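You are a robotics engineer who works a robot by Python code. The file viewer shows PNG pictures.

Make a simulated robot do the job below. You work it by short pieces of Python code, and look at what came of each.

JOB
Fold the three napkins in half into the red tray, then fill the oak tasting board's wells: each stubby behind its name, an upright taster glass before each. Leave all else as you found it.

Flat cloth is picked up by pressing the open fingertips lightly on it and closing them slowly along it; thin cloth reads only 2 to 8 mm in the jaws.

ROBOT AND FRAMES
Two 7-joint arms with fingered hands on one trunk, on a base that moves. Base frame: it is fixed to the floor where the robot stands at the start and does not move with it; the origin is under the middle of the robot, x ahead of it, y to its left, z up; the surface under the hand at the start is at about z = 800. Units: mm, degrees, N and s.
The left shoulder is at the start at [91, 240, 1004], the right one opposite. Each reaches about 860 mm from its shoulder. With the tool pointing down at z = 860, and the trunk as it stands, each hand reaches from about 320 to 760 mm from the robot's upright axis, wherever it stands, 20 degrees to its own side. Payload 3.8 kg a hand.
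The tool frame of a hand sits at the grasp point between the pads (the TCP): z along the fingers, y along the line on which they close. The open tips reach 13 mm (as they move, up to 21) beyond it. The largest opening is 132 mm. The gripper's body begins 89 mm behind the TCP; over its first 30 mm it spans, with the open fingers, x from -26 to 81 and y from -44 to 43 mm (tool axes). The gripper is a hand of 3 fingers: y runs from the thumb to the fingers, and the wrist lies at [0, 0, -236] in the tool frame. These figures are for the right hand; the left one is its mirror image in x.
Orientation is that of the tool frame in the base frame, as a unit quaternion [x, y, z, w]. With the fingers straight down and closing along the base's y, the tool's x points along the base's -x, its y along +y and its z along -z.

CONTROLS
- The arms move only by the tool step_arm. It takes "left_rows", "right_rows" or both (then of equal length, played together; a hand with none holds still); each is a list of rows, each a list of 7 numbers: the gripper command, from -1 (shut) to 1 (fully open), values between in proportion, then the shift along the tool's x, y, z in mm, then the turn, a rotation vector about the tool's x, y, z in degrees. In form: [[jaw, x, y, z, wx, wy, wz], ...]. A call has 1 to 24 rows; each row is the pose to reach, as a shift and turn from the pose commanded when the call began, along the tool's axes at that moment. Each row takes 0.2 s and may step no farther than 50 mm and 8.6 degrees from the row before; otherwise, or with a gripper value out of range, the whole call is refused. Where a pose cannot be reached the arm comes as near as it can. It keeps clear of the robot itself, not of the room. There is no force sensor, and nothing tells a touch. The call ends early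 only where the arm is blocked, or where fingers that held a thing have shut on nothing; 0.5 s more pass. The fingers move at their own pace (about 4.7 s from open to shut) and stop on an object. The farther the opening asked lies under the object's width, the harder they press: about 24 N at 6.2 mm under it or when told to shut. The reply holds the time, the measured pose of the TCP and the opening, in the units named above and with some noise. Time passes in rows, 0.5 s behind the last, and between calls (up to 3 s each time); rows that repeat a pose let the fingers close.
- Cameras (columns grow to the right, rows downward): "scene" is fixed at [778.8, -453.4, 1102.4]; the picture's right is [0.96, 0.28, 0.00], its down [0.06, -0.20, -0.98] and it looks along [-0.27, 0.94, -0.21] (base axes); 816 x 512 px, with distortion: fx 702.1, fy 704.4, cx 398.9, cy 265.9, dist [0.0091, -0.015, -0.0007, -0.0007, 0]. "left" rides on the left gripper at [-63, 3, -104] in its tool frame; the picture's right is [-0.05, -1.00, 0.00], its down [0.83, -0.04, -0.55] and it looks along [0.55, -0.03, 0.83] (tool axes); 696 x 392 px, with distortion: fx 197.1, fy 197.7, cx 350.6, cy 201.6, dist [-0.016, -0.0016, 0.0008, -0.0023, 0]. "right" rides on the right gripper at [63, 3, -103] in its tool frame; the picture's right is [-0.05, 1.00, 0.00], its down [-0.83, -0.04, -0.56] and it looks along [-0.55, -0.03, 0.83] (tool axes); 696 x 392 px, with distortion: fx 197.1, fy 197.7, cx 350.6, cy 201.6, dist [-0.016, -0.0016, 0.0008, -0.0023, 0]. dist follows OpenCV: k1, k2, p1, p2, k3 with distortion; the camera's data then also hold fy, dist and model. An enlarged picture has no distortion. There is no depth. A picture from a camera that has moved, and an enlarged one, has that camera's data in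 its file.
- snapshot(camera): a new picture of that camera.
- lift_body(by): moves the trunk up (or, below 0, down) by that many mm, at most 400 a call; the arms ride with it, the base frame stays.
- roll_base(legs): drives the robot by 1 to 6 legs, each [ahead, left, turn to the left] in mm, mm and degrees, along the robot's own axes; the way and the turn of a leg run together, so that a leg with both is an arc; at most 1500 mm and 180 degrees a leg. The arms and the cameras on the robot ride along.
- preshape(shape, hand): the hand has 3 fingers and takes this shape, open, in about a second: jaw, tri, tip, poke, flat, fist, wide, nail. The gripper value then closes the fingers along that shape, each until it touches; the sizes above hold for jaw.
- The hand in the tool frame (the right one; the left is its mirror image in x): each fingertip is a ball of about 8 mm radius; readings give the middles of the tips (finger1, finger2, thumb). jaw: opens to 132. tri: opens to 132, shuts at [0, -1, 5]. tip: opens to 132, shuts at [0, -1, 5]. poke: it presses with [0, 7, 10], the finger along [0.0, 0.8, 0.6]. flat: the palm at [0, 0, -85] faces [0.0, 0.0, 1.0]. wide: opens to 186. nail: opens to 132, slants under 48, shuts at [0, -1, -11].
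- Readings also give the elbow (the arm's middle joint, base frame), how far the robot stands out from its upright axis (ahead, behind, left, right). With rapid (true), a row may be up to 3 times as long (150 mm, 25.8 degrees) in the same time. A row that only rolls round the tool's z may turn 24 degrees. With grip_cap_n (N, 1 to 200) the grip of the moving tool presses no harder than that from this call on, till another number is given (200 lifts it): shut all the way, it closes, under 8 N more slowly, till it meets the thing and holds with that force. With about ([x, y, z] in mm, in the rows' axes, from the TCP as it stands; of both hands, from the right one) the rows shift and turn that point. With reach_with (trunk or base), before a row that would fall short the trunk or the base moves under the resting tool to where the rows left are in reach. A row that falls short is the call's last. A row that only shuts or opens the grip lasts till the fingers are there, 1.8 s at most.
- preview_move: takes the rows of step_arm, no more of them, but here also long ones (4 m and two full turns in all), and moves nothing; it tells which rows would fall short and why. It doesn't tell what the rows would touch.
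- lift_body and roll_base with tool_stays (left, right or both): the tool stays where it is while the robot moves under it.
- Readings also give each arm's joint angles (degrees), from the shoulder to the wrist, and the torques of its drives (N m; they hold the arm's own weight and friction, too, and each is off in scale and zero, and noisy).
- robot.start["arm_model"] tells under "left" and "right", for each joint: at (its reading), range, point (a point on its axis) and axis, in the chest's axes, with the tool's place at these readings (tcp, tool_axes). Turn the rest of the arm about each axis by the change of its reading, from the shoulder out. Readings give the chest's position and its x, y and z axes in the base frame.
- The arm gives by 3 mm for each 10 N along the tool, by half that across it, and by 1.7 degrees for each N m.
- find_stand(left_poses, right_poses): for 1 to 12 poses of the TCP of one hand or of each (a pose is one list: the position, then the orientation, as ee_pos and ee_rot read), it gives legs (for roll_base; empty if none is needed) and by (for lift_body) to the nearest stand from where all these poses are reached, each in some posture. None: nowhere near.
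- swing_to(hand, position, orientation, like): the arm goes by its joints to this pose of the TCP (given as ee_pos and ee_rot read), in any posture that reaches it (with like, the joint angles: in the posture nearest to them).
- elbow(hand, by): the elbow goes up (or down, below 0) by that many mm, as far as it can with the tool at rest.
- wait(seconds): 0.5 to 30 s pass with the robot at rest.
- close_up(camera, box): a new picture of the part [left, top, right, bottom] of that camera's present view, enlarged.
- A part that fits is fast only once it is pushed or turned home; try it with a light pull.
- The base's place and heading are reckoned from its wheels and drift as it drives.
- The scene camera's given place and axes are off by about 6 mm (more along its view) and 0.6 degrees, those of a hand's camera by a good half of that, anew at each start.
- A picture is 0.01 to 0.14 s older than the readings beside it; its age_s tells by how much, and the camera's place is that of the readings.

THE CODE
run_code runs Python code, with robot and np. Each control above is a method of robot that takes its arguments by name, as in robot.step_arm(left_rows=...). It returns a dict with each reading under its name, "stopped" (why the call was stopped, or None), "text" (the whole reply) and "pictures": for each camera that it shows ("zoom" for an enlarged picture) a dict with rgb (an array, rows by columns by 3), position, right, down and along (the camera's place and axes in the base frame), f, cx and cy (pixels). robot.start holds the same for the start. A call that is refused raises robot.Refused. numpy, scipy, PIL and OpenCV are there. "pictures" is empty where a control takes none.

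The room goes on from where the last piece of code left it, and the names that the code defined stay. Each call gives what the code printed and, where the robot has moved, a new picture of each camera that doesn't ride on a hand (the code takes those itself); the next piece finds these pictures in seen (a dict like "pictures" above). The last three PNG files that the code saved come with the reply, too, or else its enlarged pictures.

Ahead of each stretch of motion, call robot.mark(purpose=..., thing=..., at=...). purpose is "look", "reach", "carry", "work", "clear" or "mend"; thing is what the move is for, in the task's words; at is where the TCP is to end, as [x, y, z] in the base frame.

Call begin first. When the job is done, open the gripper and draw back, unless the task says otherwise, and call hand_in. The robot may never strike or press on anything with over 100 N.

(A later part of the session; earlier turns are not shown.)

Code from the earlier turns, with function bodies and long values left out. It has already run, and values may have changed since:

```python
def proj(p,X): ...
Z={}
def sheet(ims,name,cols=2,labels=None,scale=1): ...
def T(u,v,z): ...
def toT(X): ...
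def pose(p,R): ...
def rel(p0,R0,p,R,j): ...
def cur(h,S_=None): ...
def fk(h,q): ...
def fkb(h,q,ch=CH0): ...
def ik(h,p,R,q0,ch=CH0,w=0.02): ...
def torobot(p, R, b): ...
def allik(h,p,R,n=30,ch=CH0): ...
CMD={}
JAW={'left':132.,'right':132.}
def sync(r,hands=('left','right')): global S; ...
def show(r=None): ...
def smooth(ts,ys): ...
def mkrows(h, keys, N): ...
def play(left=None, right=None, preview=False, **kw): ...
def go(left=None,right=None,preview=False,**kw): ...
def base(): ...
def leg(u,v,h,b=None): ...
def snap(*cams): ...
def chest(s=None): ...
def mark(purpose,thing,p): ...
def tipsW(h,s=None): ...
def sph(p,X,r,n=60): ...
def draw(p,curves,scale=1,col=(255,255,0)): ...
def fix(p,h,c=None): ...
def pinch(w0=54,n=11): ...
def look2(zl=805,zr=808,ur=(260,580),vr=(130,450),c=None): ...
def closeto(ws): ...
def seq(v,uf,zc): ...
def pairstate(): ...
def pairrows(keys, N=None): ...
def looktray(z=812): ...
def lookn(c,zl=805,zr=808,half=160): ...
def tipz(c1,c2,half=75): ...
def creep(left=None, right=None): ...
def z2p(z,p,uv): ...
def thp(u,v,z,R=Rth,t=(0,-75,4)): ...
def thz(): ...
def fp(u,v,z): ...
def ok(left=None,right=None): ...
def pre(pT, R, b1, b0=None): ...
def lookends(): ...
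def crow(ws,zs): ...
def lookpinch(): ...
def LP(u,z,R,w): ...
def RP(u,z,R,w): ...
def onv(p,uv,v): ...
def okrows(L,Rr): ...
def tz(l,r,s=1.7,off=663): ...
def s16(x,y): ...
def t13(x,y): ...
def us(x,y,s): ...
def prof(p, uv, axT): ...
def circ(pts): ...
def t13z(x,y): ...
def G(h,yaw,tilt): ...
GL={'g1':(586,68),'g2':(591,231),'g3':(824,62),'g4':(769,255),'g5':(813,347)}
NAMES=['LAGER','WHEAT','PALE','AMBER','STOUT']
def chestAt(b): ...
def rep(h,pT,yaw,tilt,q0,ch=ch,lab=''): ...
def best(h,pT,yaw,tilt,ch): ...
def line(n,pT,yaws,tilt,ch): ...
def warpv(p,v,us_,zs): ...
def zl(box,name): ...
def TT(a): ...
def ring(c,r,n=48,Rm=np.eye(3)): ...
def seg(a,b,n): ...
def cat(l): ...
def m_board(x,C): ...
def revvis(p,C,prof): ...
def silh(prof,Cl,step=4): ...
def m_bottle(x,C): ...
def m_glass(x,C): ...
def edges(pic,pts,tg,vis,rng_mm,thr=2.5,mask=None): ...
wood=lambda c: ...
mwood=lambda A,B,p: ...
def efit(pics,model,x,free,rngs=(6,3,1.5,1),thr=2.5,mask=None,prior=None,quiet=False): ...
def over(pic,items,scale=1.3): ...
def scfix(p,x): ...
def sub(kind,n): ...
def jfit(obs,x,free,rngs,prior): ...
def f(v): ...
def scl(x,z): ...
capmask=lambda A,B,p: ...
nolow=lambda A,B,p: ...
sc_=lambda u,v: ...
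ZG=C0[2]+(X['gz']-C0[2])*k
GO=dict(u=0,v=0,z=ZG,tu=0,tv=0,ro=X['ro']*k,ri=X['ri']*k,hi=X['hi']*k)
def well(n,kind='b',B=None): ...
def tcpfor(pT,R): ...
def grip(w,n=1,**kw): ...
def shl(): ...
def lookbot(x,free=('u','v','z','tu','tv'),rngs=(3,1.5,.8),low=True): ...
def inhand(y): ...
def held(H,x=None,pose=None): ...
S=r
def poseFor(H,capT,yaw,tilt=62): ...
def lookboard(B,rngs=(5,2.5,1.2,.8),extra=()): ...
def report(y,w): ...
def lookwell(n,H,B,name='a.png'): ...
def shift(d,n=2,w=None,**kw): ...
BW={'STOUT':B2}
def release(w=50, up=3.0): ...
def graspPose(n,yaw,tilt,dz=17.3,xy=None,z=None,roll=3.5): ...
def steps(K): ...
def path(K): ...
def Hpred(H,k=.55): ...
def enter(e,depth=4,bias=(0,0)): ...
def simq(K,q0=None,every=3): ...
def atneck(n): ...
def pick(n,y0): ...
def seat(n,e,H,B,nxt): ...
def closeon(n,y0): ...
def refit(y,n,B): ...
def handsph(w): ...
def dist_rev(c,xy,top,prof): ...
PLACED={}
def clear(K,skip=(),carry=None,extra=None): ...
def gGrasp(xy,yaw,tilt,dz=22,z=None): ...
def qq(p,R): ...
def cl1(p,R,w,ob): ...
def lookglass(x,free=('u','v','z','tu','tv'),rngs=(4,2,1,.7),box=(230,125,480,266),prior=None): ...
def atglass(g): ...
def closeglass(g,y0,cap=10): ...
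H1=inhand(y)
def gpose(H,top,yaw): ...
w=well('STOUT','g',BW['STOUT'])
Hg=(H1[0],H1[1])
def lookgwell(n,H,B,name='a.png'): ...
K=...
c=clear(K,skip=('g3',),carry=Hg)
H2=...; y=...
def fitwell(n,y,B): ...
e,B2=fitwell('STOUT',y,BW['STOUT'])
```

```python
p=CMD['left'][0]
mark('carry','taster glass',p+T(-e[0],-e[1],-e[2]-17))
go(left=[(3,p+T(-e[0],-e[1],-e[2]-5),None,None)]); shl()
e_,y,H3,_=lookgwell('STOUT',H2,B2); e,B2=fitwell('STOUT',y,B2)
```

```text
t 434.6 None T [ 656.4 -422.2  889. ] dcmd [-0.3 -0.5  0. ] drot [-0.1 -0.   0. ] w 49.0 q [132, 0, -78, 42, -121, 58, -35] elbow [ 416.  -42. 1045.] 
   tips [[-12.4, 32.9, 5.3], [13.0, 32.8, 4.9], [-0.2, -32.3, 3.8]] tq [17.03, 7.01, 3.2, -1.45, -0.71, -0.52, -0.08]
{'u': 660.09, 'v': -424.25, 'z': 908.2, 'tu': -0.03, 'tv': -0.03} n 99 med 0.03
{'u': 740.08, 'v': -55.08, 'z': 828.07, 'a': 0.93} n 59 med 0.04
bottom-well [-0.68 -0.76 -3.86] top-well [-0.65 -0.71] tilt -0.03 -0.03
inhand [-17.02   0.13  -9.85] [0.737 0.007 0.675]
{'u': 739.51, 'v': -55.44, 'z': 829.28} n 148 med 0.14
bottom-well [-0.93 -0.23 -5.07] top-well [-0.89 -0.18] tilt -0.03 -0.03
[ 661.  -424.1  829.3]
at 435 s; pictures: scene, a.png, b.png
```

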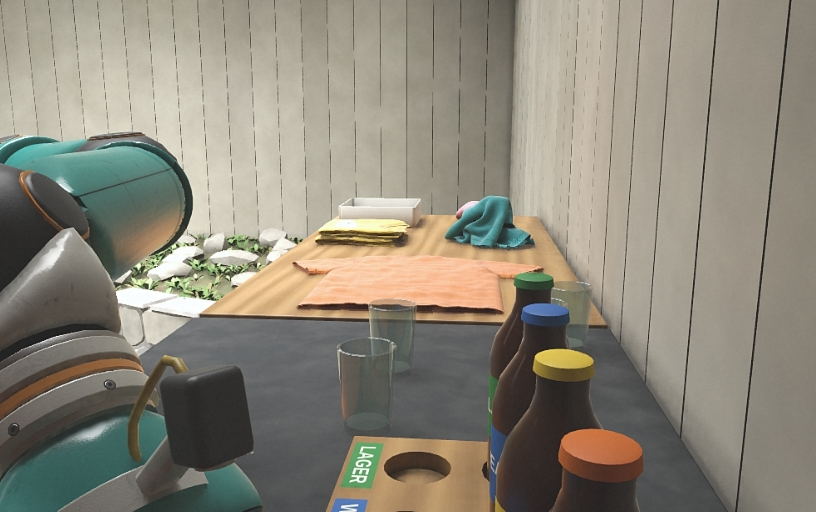

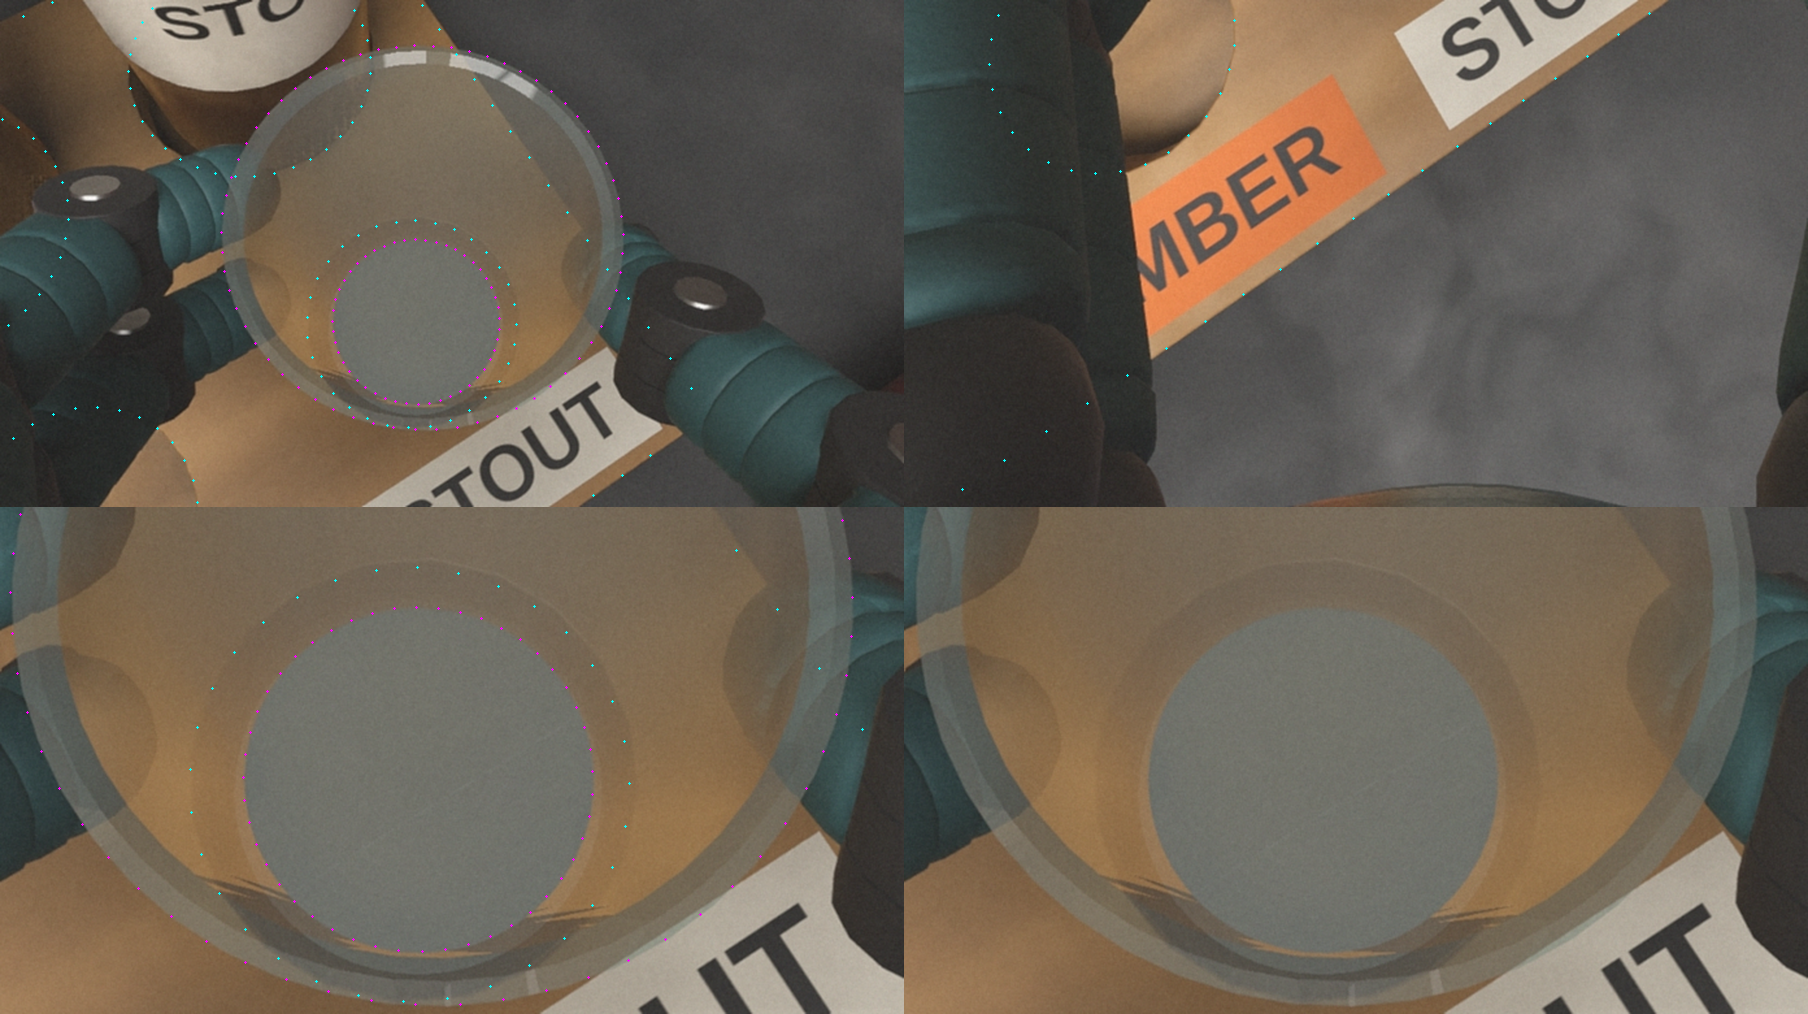

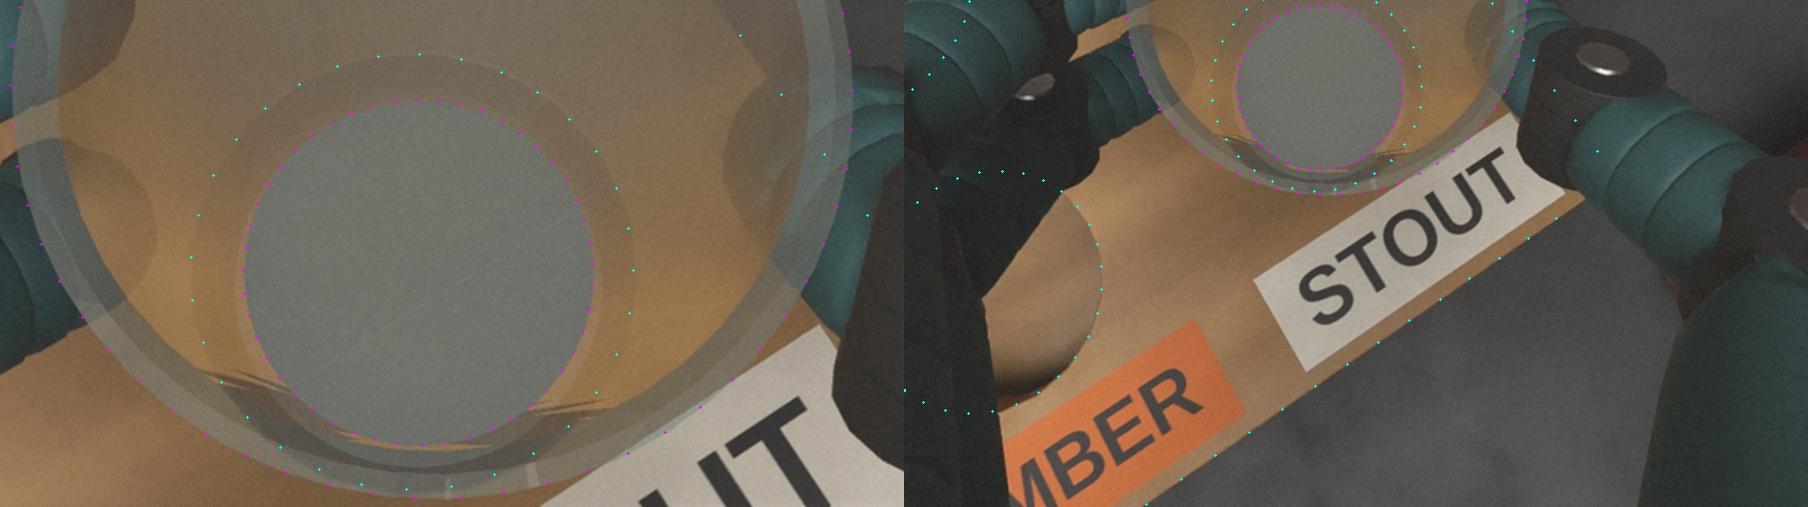

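```python
def gfinish(n,g,H,B,nxt):
    y,a=lookglass(held(H,GO)); hgt=y['z']-B['z']; print('rim over board',round(hgt,1))
    lag=cur('left')[0][2]-CMD['left'][0][2]
    if hgt<69:
        mark('clear','taster glass',nxt); p,R=CMD['left']; q=p+[0,0,max(0,lag)]
        play([(q,R,69)] if lag<.8 else [(q,R,JAW['left']),(q,R,69)],None); shl(); PLACED[g]=n
        y,a=lookglass(y); report(dict(y,h=84),well(n,'g',B))
    sheet([over(a,[(m_glass,y),(m_board,B)])],'a.png',1,scale=1.2)
shift((.5,.1,-12.6),3); shl()
gfinish('STOUT','g3',H3,B2,T(625,-400,925))
```

```text
t 435.4 None T [ 656.8 -422.2  878.3] dcmd [-0.4 -0.6  1.9] drot [-0.1 -0.2 -0.1] w 49.0 q [131, 0, -78, 42, -122, 57, -34] elbow [ 417.  -43. 1039.] 
   tips [[-12.4, 32.9, 5.3], [13.0, 32.8, 4.9], [-0.2, -32.3, 3.8]] tq [14.31, 5.82, 2.51, -1.22, -0.21, -0.18, 0.09]
{'u': 660.17, 'v': -424.76, 'z': 897.86, 'tu': 0.26, 'tv': 0.27} n 100 med 0.05
rim over board 68.6
t 436.7 None T [ 657.1 -421.9  878.4] dcmd [-0.  -0.3  0.1] drot [-0.1 -0.  -0.1] w 68.2 q [131, 0, -78, 42, -122, 57, -34] elbow [ 417.  -42. 1039.] 
   tips [[-11.5, 42.1, 5.3], [12.0, 41.7, 5.2], [-0.1, -42.1, 4.8]] tq [16.78, 7.3, 2.87, -0.83, -0.59, -0.31, -0.03]
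{'u': 660.41, 'v': -424.42, 'z': 897.91, 'tu': 0.4, 'tv': 0.42} n 106 med 0.05
bottom-well [  0.03   0.27 -15.36] top-well [-0.56 -0.35] tilt 0.4 0.42
at 437 s; pictures: scene, a.png
```

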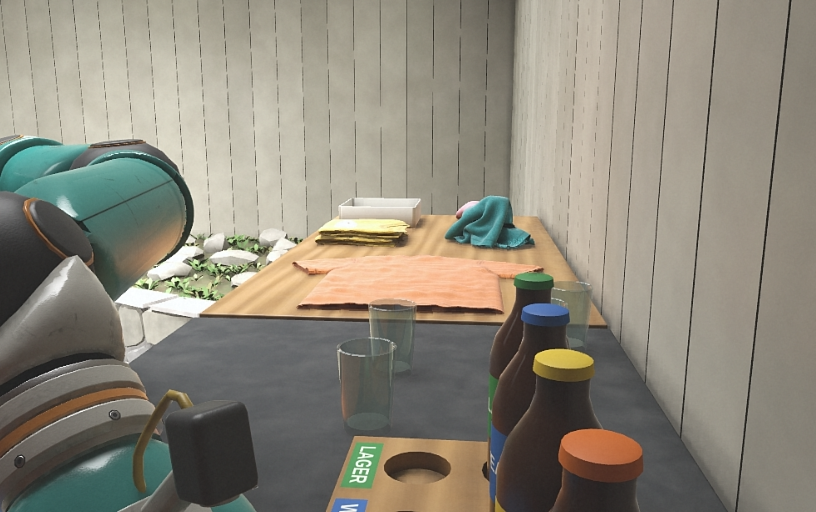

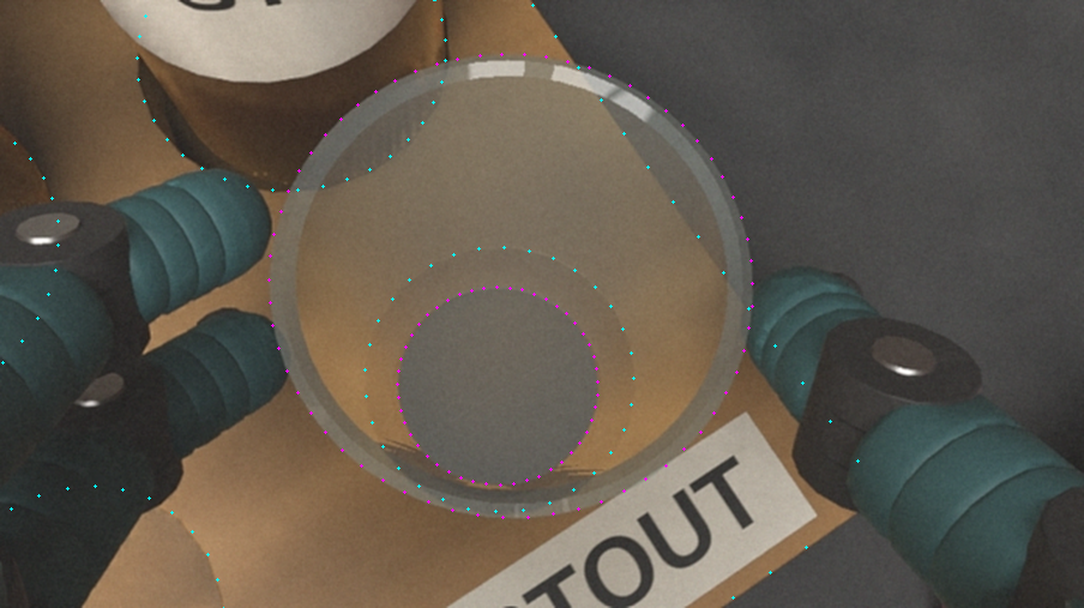

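```python
def back(d=48,w=72,up=10):
    p,R=CMD['left']; return p+R.apply([0,0,-d])+[0,0,up]
def run(K,purpose,thing,skip=(),carry=None,loose=(),mn=18):
    c=clear(K,skip=skip,carry=carry); st=steps(K); print(st,c)
    if st[0]<49.8 and st[1]<8.5 and all(v[0]>=(3 if n in loose else mn) for n,v in c.items()) and ok(left=K):
        mark(purpose,thing,K[-1][1]); go(left=K); shl(); return True
    print('NOT RUN',path(K)); return False
pg,Rg=gGrasp(GL['g1'],-33,39); t=toT(pg)
K=[(3,back(),None,72),(17,T(t[0]-6,t[1]-2,920),G('left',-33,40),76),(21,pg,Rg,76)]
simq(K,every=7)
if run(K,'reach','taster glass',loose=('g1','g3')): y0=atglass('g1')
```

```text
7 [609, -290, 921] [130, 29, -77, 92, -124, 72, -17] e 0.0 elbow [482, 102, 1080]
14 [588, 18, 920] [120, 85, -72, 133, -108, 63, -32] e 0.0 elbow [389, 394, 1096]
21 [591, 72, 866] [112, 94, -75, 134, -111, 55, -39] e 0.0 elbow [352, 427, 1083]
(np.float64(48.2), np.float64(0.7), np.float64(0.33)) {'AMBER': (27, 1), 'STOUT': (27, 1), 'g1': (7, 19), 'g2': (39, 21), 'g3': (3, 1)}
t 441.3 None T [591.1  72.1 865.4] dcmd [-0.2 -0.  -0.2] drot [ 0.2 -0.3 -0. ] w 75.0 q [110, 94, -73, 134, -111, 55, -38] elbow [ 353.  428. 1081.] 
   tips [[-11.8, 46.1, 4.9], [12.3, 45.1, 4.5], [0.3, -46.4, 4.1]] tq [8.8, 4.71, 3.97, -1.33, -0.44, -0.33, 0.02]
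{'u': 593.23, 'v': 69.33, 'z': 884.34} n 112 med 0.09
{'u': 593.19, 'v': 69.17, 'z': 884.34, 'tu': 0.08, 'tv': 0.39} n 112 med 0.02
inhand [-14.6  -1.3 -12.6] wanted [-13.8  -0.3 -12.6]
at 441 s; pictures: scene, a.png
```

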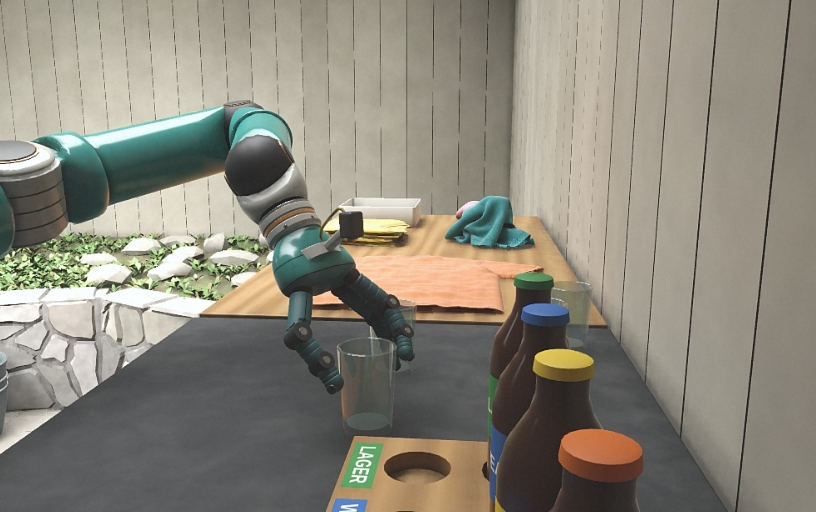

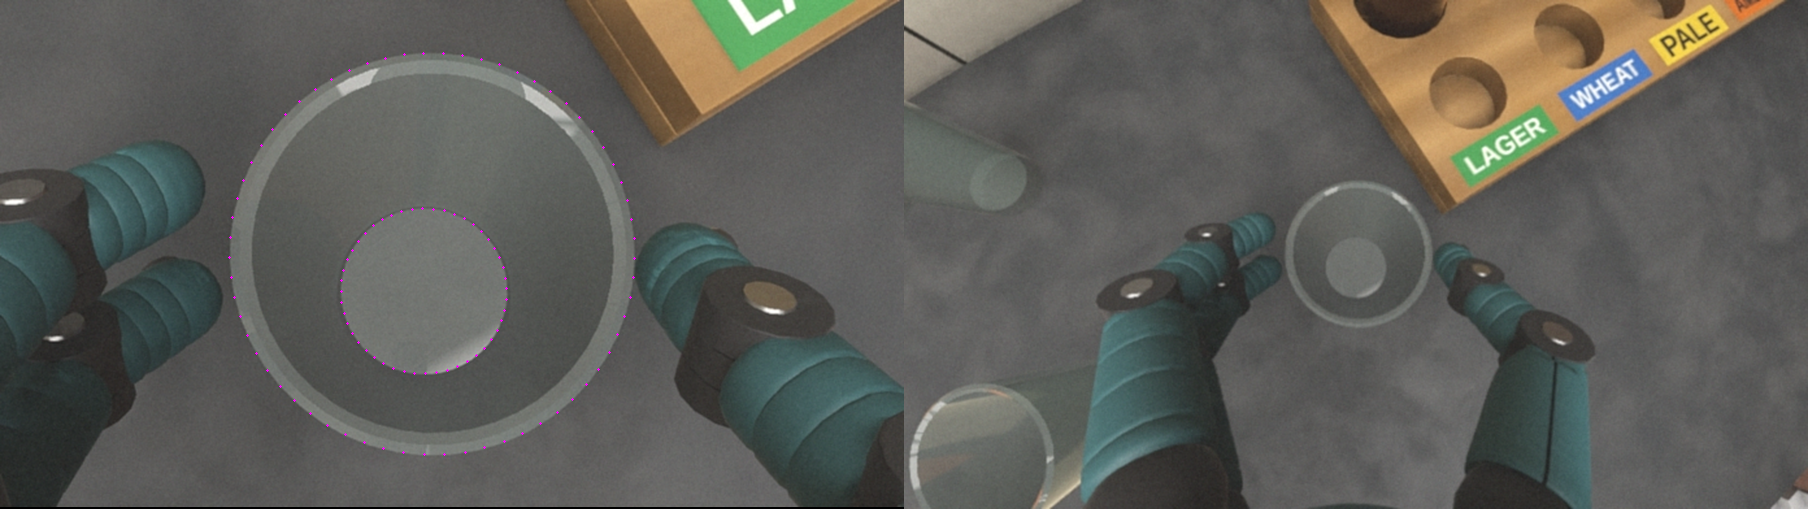

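```python
def closeglass(g,y0,cap=10):
    p,R=CMD['left']; want=R.inv().apply(T(*GL[g],ZG)-p); d=R.apply(inhand(y0)[0]-want); d[2]=0; print('corr',np.round(toT(d),1))
    if np.linalg.norm(d)>1.4: q=p+d; rows=[(q,R,68),(q,R,40),(q,R,40)]
    else: q=p; rows=[(q,R,40),(q,R,40)]
    mark('reach','taster glass',q); play(rows,None,grip_cap_n=cap); shl()
    y,a=lookglass(y0); H=inhand(y); print('closed',np.round(H[0],1),np.round(H[1],3))
    return H,(47<S['left_width']<58 and abs(y['tu'])<4 and abs(y['tv'])<4)
def gwell(n): return well(n,'g',BW[n])+[-.3,-.5,-.3]
H0,good=closeglass('g1',y0); w=gwell('AMBER'); x0=GL['g1']
K=[(3,*gpose(H0,(x0[0]+2,x0[1]-6,928),-33),None),(9,*gpose(H0,(622,-140,940),-33),None),(14,*gpose(H0,(w[0]-5,w[1]+10,934),-33),None),(17,*gpose(H0,(w[0],w[1],w[2]+84+7),-33),None)]
print(good,path(K))
if good and run(K,'carry','taster glass',skip=('g1',),carry=H0):
    e_,y,H2,_=lookgwell('AMBER',H0,BW['AMBER']); e,B2=fitwell('AMBER',y,BW['AMBER'])
```

```text
corr [-0.  -1.1  0. ]
t 442.6 None T [591.2  72.  865.7] dcmd [-0.1 -0.2  0.1] drot [ 0.2 -0.3 -0. ] w 48.8 q [110, 94, -73, 134, -111, 55, -38] elbow [ 353.  428. 1081.] 
   tips [[-11.8, 33.2, 4.9], [11.5, 33.1, 4.6], [0.8, -33.0, 4.2]] tq [9.47, 4.98, 4.91, -1.51, -0.44, -0.27, -0.04]
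{'u': 593.57, 'v': 71.05, 'z': 884.8, 'tu': 0.12, 'tv': -0.44} n 100 med 0.05
closed [-14.    0.6 -13.2] [ 0.628 -0.01   0.778]
True [[592, 71, 876], [592, 69, 896], [593, 65, 909], [595, 53, 912], [598, 25, 915], [603, -13, 918], [608, -56, 920], [614, -100, 921], [620, -139, 921], [626, -179, 921], [634, -226, 920], [641, -270, 918], [648, -304, 917], [652, -321, 915], [655, -326, 910], [657, -330, 904], [657, -331, 901]]
(np.float64(46.8), np.float64(0.3), np.float64(0.44)) {'WHEAT': (44, 11), 'PALE': (29, 13), 'AMBER': (23, 17), 'g3': (25, 17)}
t 446.3 None T [ 656.8 -331.4  901.1] dcmd [-0.4 -0.6  0.2] drot [ 0.1 -0.1  0. ] w 48.5 q [131, 18, -77, 64, -114, 68, -35] elbow [ 463.   39. 1071.] 
   tips [[-11.5, 31.6, 5.1], [11.5, 33.1, 4.6], [0.8, -33.0, 4.2]] tq [17.35, 6.16, 4.05, -1.16, -0.87, -0.46, -0.06]
{'u': 658.89, 'v': -332.73, 'z': 920.17, 'tu': 0.8, 'tv': -0.38} n 106 med 0.02
{'u': 740.31, 'v': -54.13, 'z': 826.49, 'a': 0.88} n 71 med 0.05
bottom-well [ 0.84 -2.54  9.67] top-well [-0.33 -1.98] tilt 0.8 -0.38
inhand [-13.91   0.22 -13.27] [ 0.617 -0.01   0.787]
{'u': 739.81, 'v': -54.93, 'z': 828.21} n 153 med 0.22
bottom-well [ 0.49 -1.48  7.96] top-well [-0.68 -0.92] tilt 0.8 -0.38
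[ 659.6 -331.8  828.2]
at 446 s; pictures: scene, a.png, b.png
```

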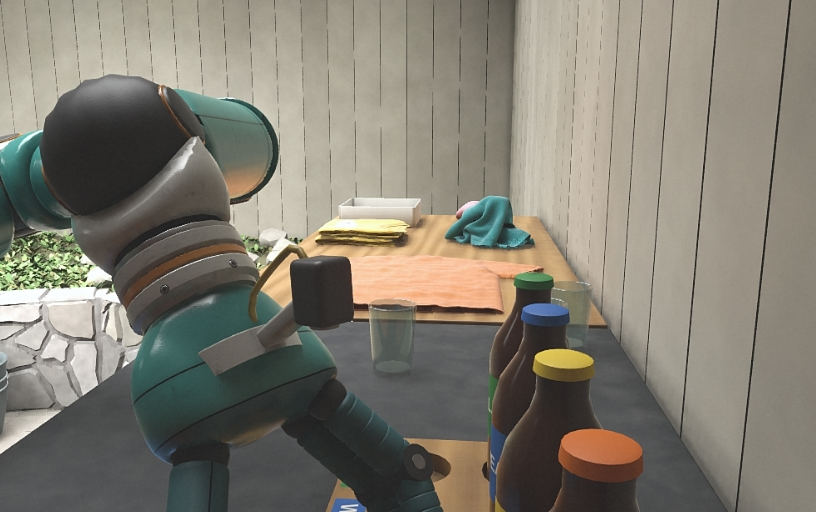

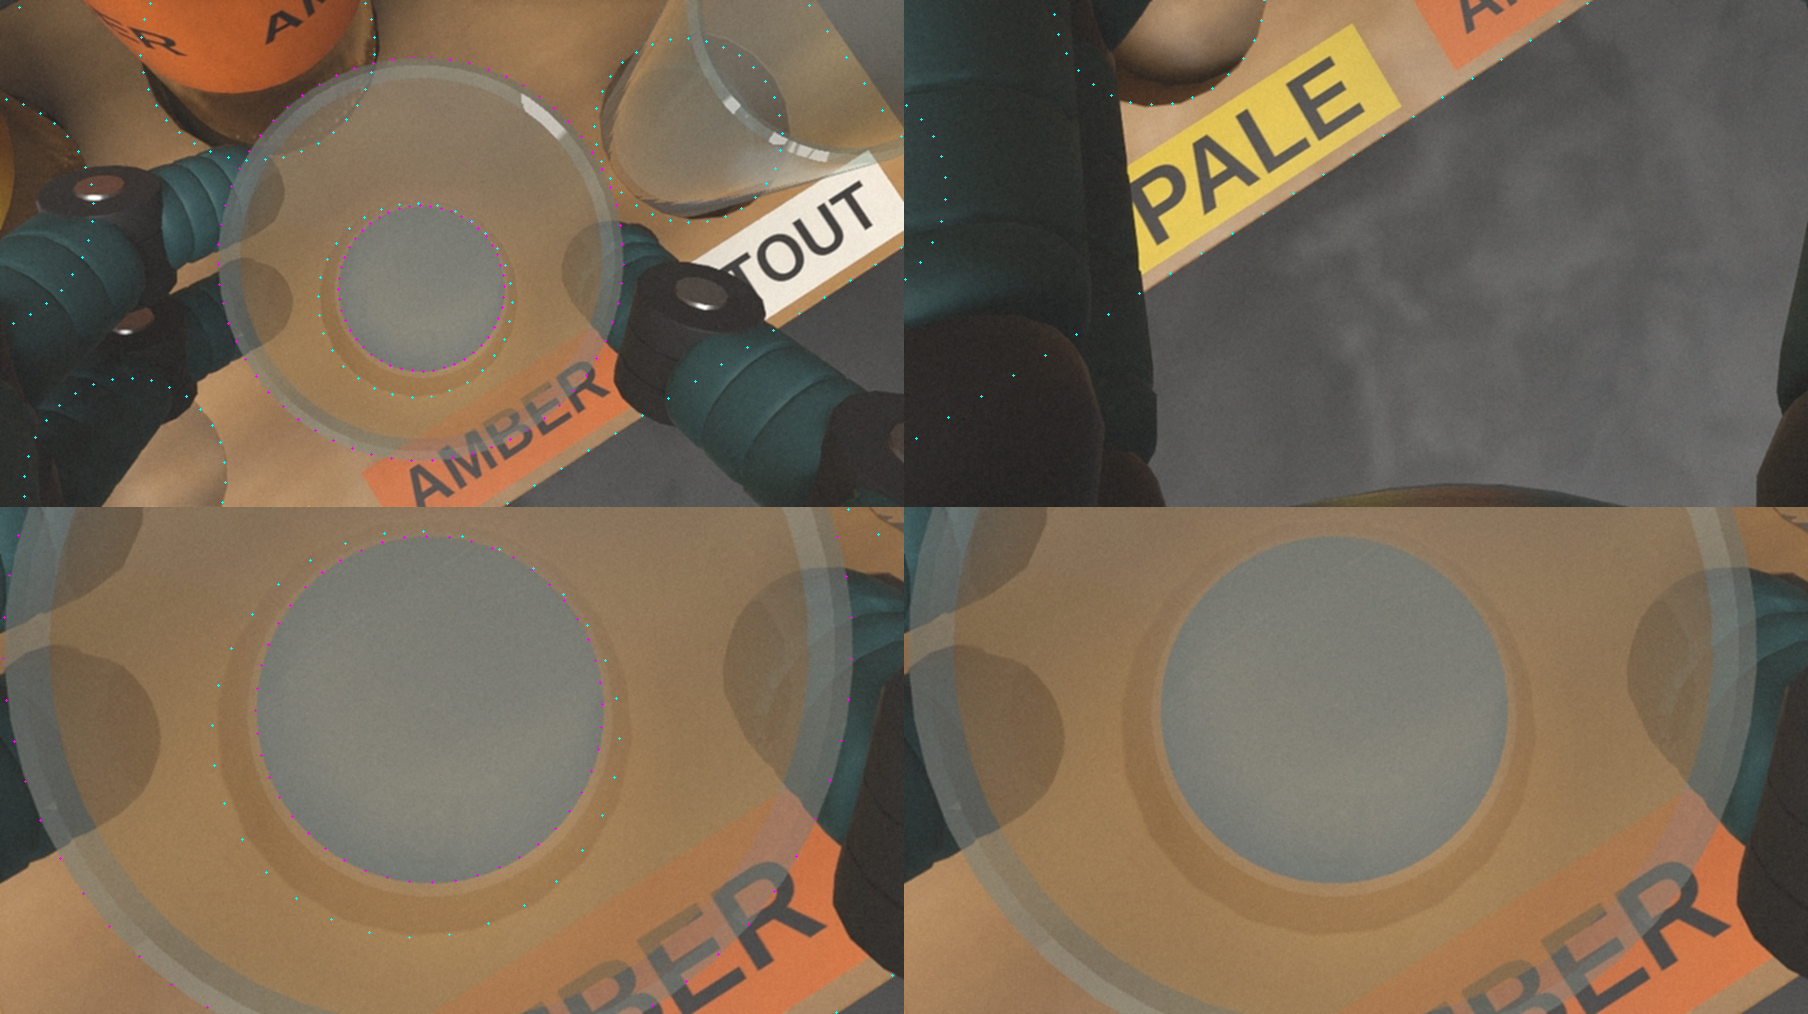

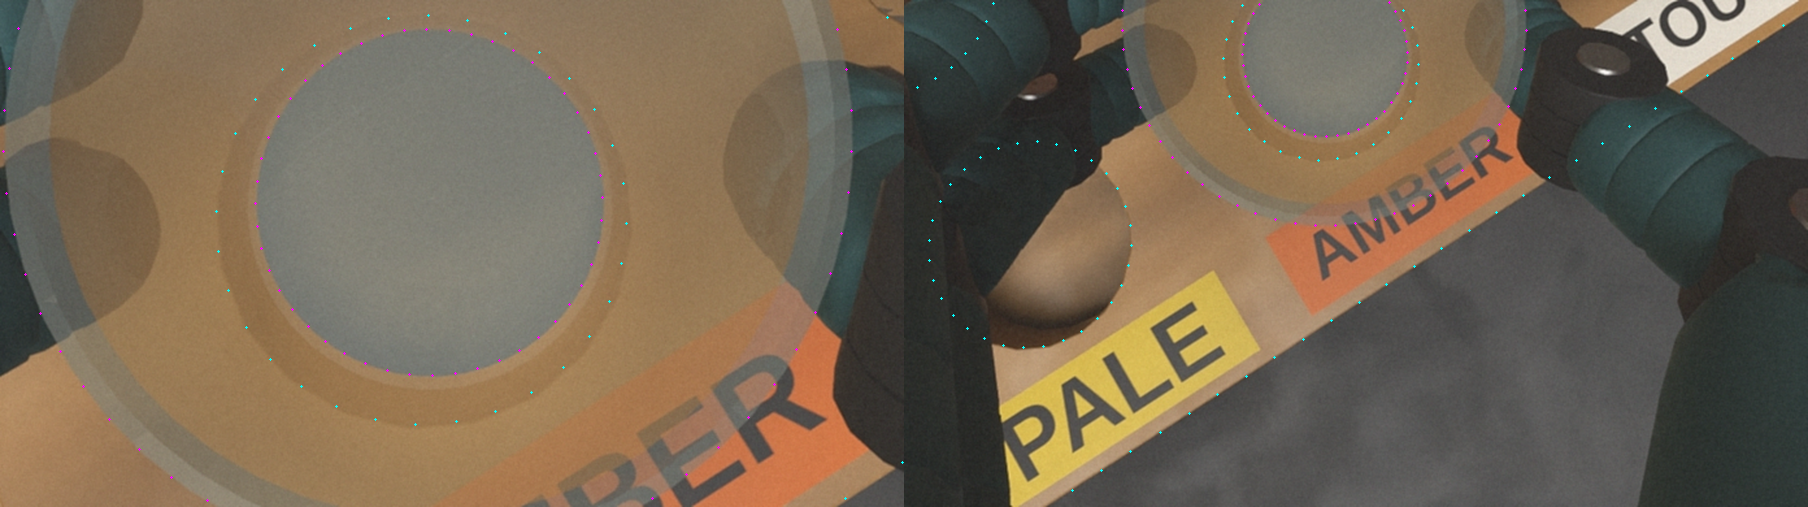

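```python
def gseat(n,g,e,H,B,nxt):
    p=CMD['left'][0]; off=toT(cur('left')[0]-p); d=-e[:2]+off[:2]*.5
    K=[(2,p+T(d[0],d[1],-max(0,e[2]-2)),None,None),(6,p+T(d[0],d[1],-e[2]-16.0),None,None)]
    mark('carry','taster glass',K[-1][1]); go(left=K); shl()
    y,a=lookglass(held(H,GO)); hgt=y['z']-B['z']; print('rim over board',round(hgt,1))
    lag=cur('left')[0][2]-CMD['left'][0][2]
    if hgt<70.5:
        mark('clear','taster glass',nxt); p,R=CMD['left']; q=p+[0,0,max(0,lag)]
        play([(q,R,70)],None); shl(); PLACED[g]=n
        y,a=lookglass(y); report(dict(y,h=84),well(n,'g',B))
    sheet([over(a,[(m_glass,y),(m_board,B)])],'a.png',1,scale=1.2)
gseat('AMBER','g1',e,H2,B2,T(630,-315,925))
```

```text
t 447.7 None T [ 656.4 -330.3  878. ] dcmd [-0.1 -0.7  1.1] drot [ 0.  -0.3  0. ] w 48.5 q [129, 18, -78, 66, -116, 66, -33] elbow [ 466.   42. 1059.] 
   tips [[-11.5, 31.6, 5.1], [11.5, 33.1, 4.6], [0.8, -33.0, 4.2]] tq [16.02, 5.22, 3.91, -1.33, -0.49, -0.3, 0.08]
{'u': 658.6, 'v': -331.54, 'z': 897.24, 'tu': 0.61, 'tv': -0.2} n 106 med 0.03
rim over board 69.0
t 448.4 None T [ 656.1 -329.7  877.3] dcmd [-0.4 -0.1 -0.7] drot [ 0.1 -0.1  0. ] w 53.0 q [129, 18, -78, 66, -115, 66, -33] elbow [ 466.   42. 1059.] 
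   tips [[-11.8, 34.9, 5.9], [12.1, 35.4, 6.5], [-0.4, -34.5, 4.7]] tq [16.53, 6.57, 4.39, -0.99, -0.61, -0.22, 0.01]
{'u': 658.61, 'v': -331.52, 'z': 897.04, 'tu': 0.39, 'tv': 0.34} n 110 med 0.05
bottom-well [ -0.4    0.78 -15.17] top-well [-0.97  0.28] tilt 0.39 0.34
at 449 s; pictures: scene, a.png
```

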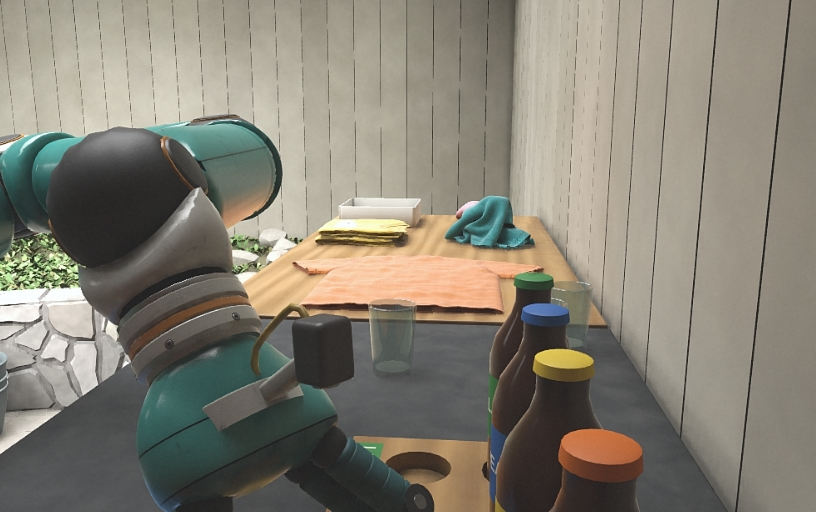

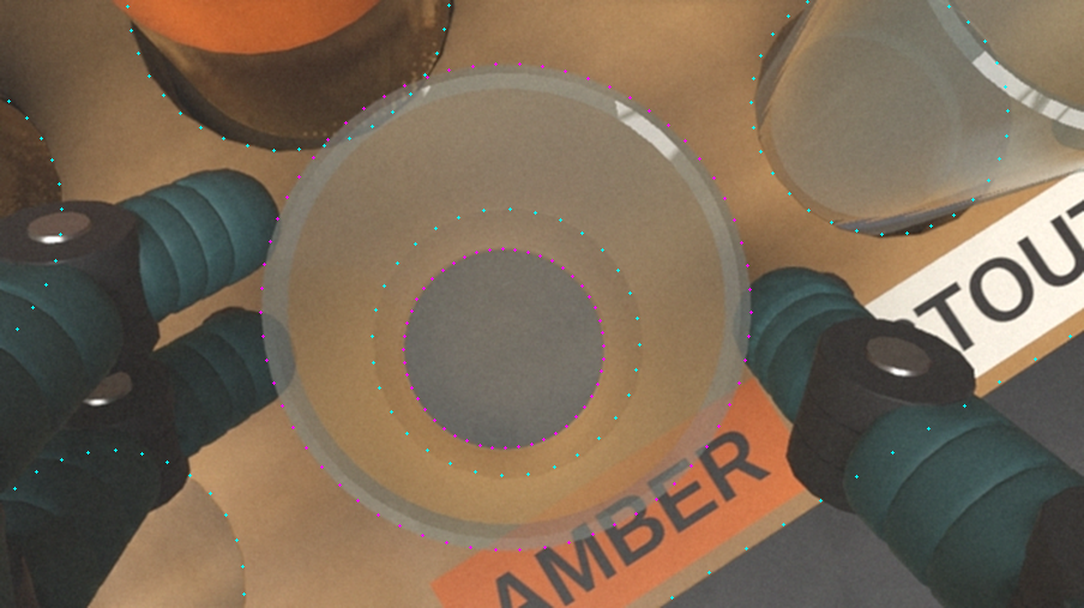

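```python
a=zl((230,125,480,266),'ga'); im1=over(a,[])
pg,Rg=gGrasp(GL['g2'],-13,38); t=toT(pg)
K=[(3,back(),None,72),(19,T(t[0]-5,t[1]-3,920),G('left',-14,38),76),(23,pg,Rg,76)]
simq(K,every=6); im1.save('b.png')
if run(K,'reach','taster glass',loose=('g1','g2')): y0=atglass('g2')
```

```text
6 [618, -248, 925] [131, 34, -76, 92, -114, 75, -23] e 0.0 elbow [484, 126, 1093]
12 [599, 19, 924] [122, 80, -72, 129, -108, 74, -22] e 0.0 elbow [411, 369, 1099]
18 [590, 222, 921] [116, 116, -75, 132, -97, 58, -46] e 0.0 elbow [238, 471, 1112]
(np.float64(48.6), np.float64(1.7), np.float64(0.35)) {'PALE': (24, 1), 'AMBER': (25, 1), 'g2': (8, 21), 'g3': (25, 1), 'g1': (4, 1)}
t 453.7 None T [594.6 231.9 865.2] dcmd [-0.2 -0.  -0.5] drot [ 0.   0.  -0.2] w 75.5 q [105, 115, -76, 133, -107, 49, -40] elbow [ 243.  470. 1110.] 
   tips [[-12.0, 45.3, 4.8], [12.1, 45.8, 5.7], [0.1, -47.0, 3.5]] tq [5.6, 5.35, 4.33, -1.55, -0.44, -0.29, 0.04]
{'u': 597.41, 'v': 230.04, 'z': 884.56} n 111 med 0.1
{'u': 597.4, 'v': 229.87, 'z': 884.55, 'tu': 0.02, 'tv': 0.35} n 112 med 0.03
inhand [-14.4  -1.3 -13.3] wanted [-13.5  -0.3 -12.8]
at 454 s; pictures: scene, b.png, a.png
```

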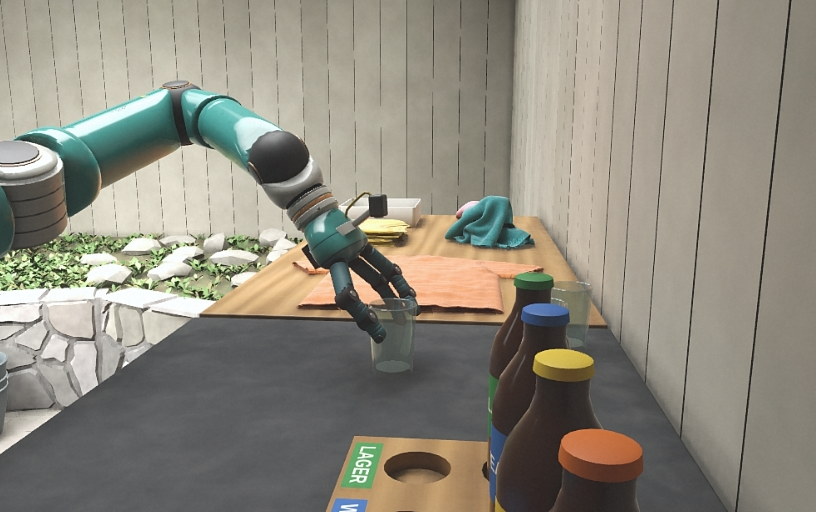

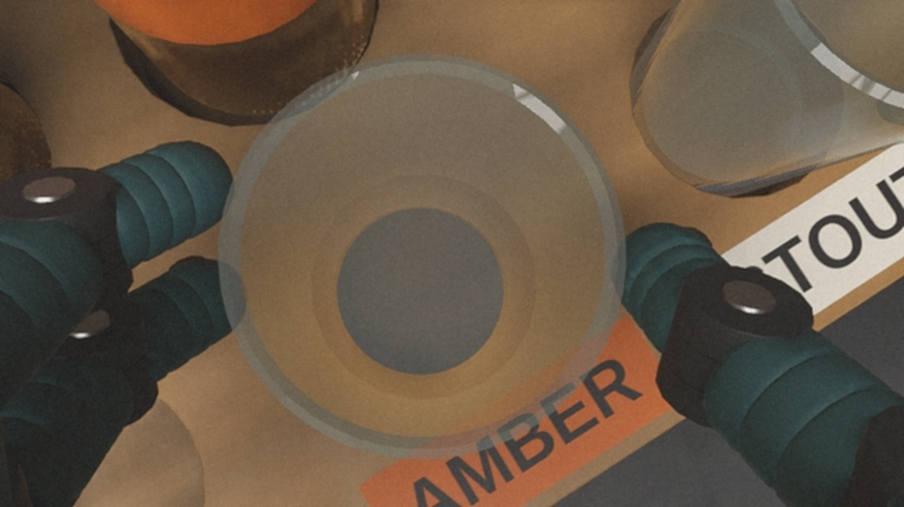

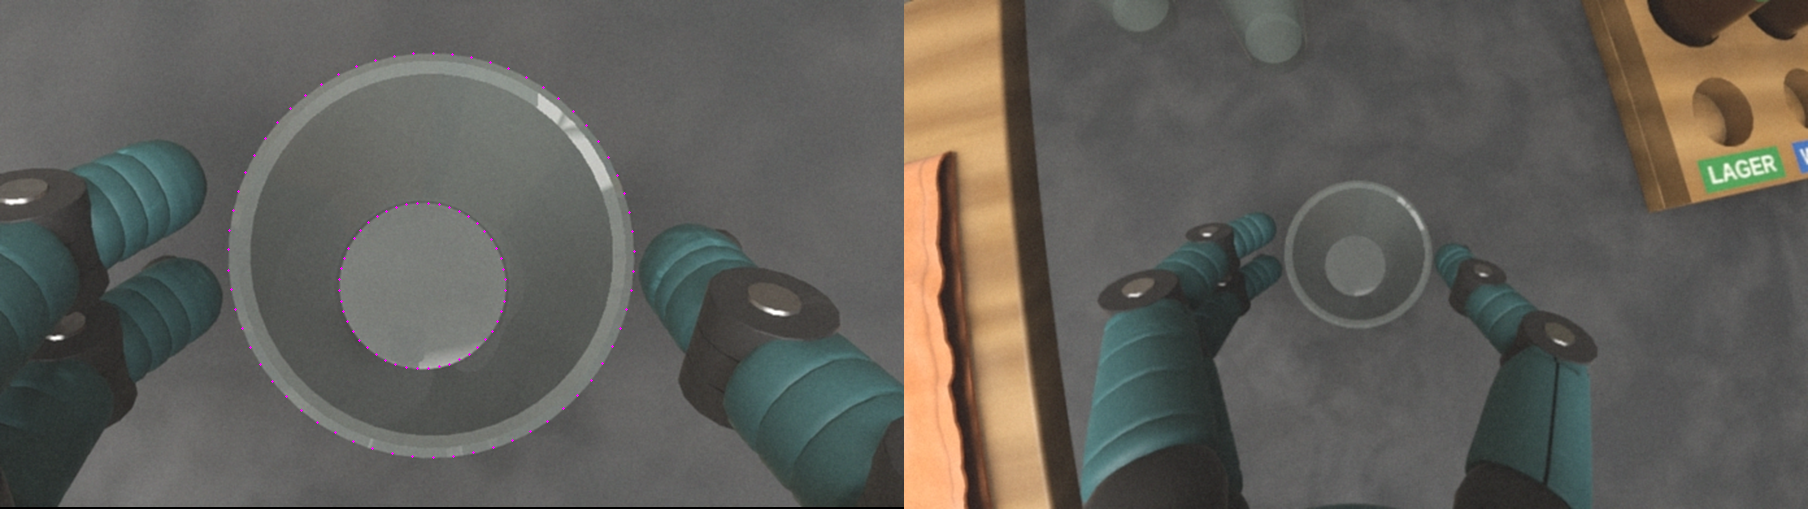

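```python
def gwell(n): return well(n,'g',BW[n])+[-.7,.6,-.8]
H0,good=closeglass('g2',y0); w=gwell('PALE'); x0=GL['g2']
K=[(3,*gpose(H0,(x0[0]+2,x0[1]-8,925),-14),None),(10,*gpose(H0,(622,-20,940),-26),None),(16,*gpose(H0,(w[0]-5,w[1]+10,933),-32),None),(19,*gpose(H0,(w[0],w[1],w[2]+84+7),-33),None)]
print(good,path(K))
if good and run(K,'carry','taster glass',skip=('g2',),carry=H0):
    e_,y,H2,_=lookgwell('PALE',H0,BW['PALE']); e,B2=fitwell('PALE',y,BW['PALE'])
```

```text
corr [ 0.2 -1.1  0. ]
t 455.1 None T [594.6 231.7 865.3] dcmd [-0.2 -0.2 -0.4] drot [-0.1  0.  -0.3] w 48.8 q [105, 115, -76, 133, -107, 49, -40] elbow [ 243.  470. 1110.] 
   tips [[-11.4, 32.0, 4.4], [12.6, 33.1, 4.9], [0.6, -33.2, 3.4]] tq [5.83, 5.47, 4.75, -2.44, -0.47, -0.27, 0.02]
{'u': 596.96, 'v': 230.88, 'z': 884.93, 'tu': 0.62, 'tv': -0.05} n 102 med 0.05
closed [-14.1  -0.3 -13.9] [0.607 0.003 0.795]
True [[595, 231, 875], [596, 228, 893], [597, 224, 905], [598, 211, 909], [601, 185, 913], [604, 150, 915], [607, 108, 917], [611, 63, 919], [616, 20, 920], [620, -19, 920], [624, -57, 920], [630, -101, 919], [636, -145, 918], [642, -184, 917], [647, -213, 915], [651, -227, 913], [653, -232, 909], [655, -236, 903], [656, -237, 899]]
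(np.float64(44.7), np.float64(2.1), np.float64(0.37)) {'LAGER': (43, 13), 'WHEAT': (29, 19), 'PALE': (24, 19), 'g1': (27, 19)}
t 459.2 None T [ 656.  -237.6  899.4] dcmd [ 0.4 -0.6  0.1] drot [-0.1  0.1 -0.1] w 48.8 q [128, 35, -77, 86, -112, 70, -31] elbow [ 487.  136. 1075.] 
   tips [[-11.4, 32.0, 4.4], [12.1, 32.0, 5.3], [0.6, -33.2, 3.4]] tq [16.88, 5.69, 5.46, -1.41, -0.82, -0.36, 0.11]
{'u': 658.16, 'v': -239.5, 'z': 918.71, 'tu': -0.29, 'tv': 0.27} n 106 med 0.02
{'u': 739.98, 'v': -53.54, 'z': 825.56, 'a': 0.86} n 71 med 0.06
bottom-well [ 0.32 -0.74  9.14] top-well [ 0.74 -1.14] tilt -0.29 0.27
inhand [-13.99  -0.46 -13.61] [0.612 0.005 0.791]
{'u': 739.89, 'v': -54.77, 'z': 828.0} n 167 med 0.23
bottom-well [-0.22  0.77  6.71] top-well [0.2  0.37] tilt -0.29 0.27
[ 658.  -239.9  828. ]
at 459 s; pictures: scene, a.png, b.png
```

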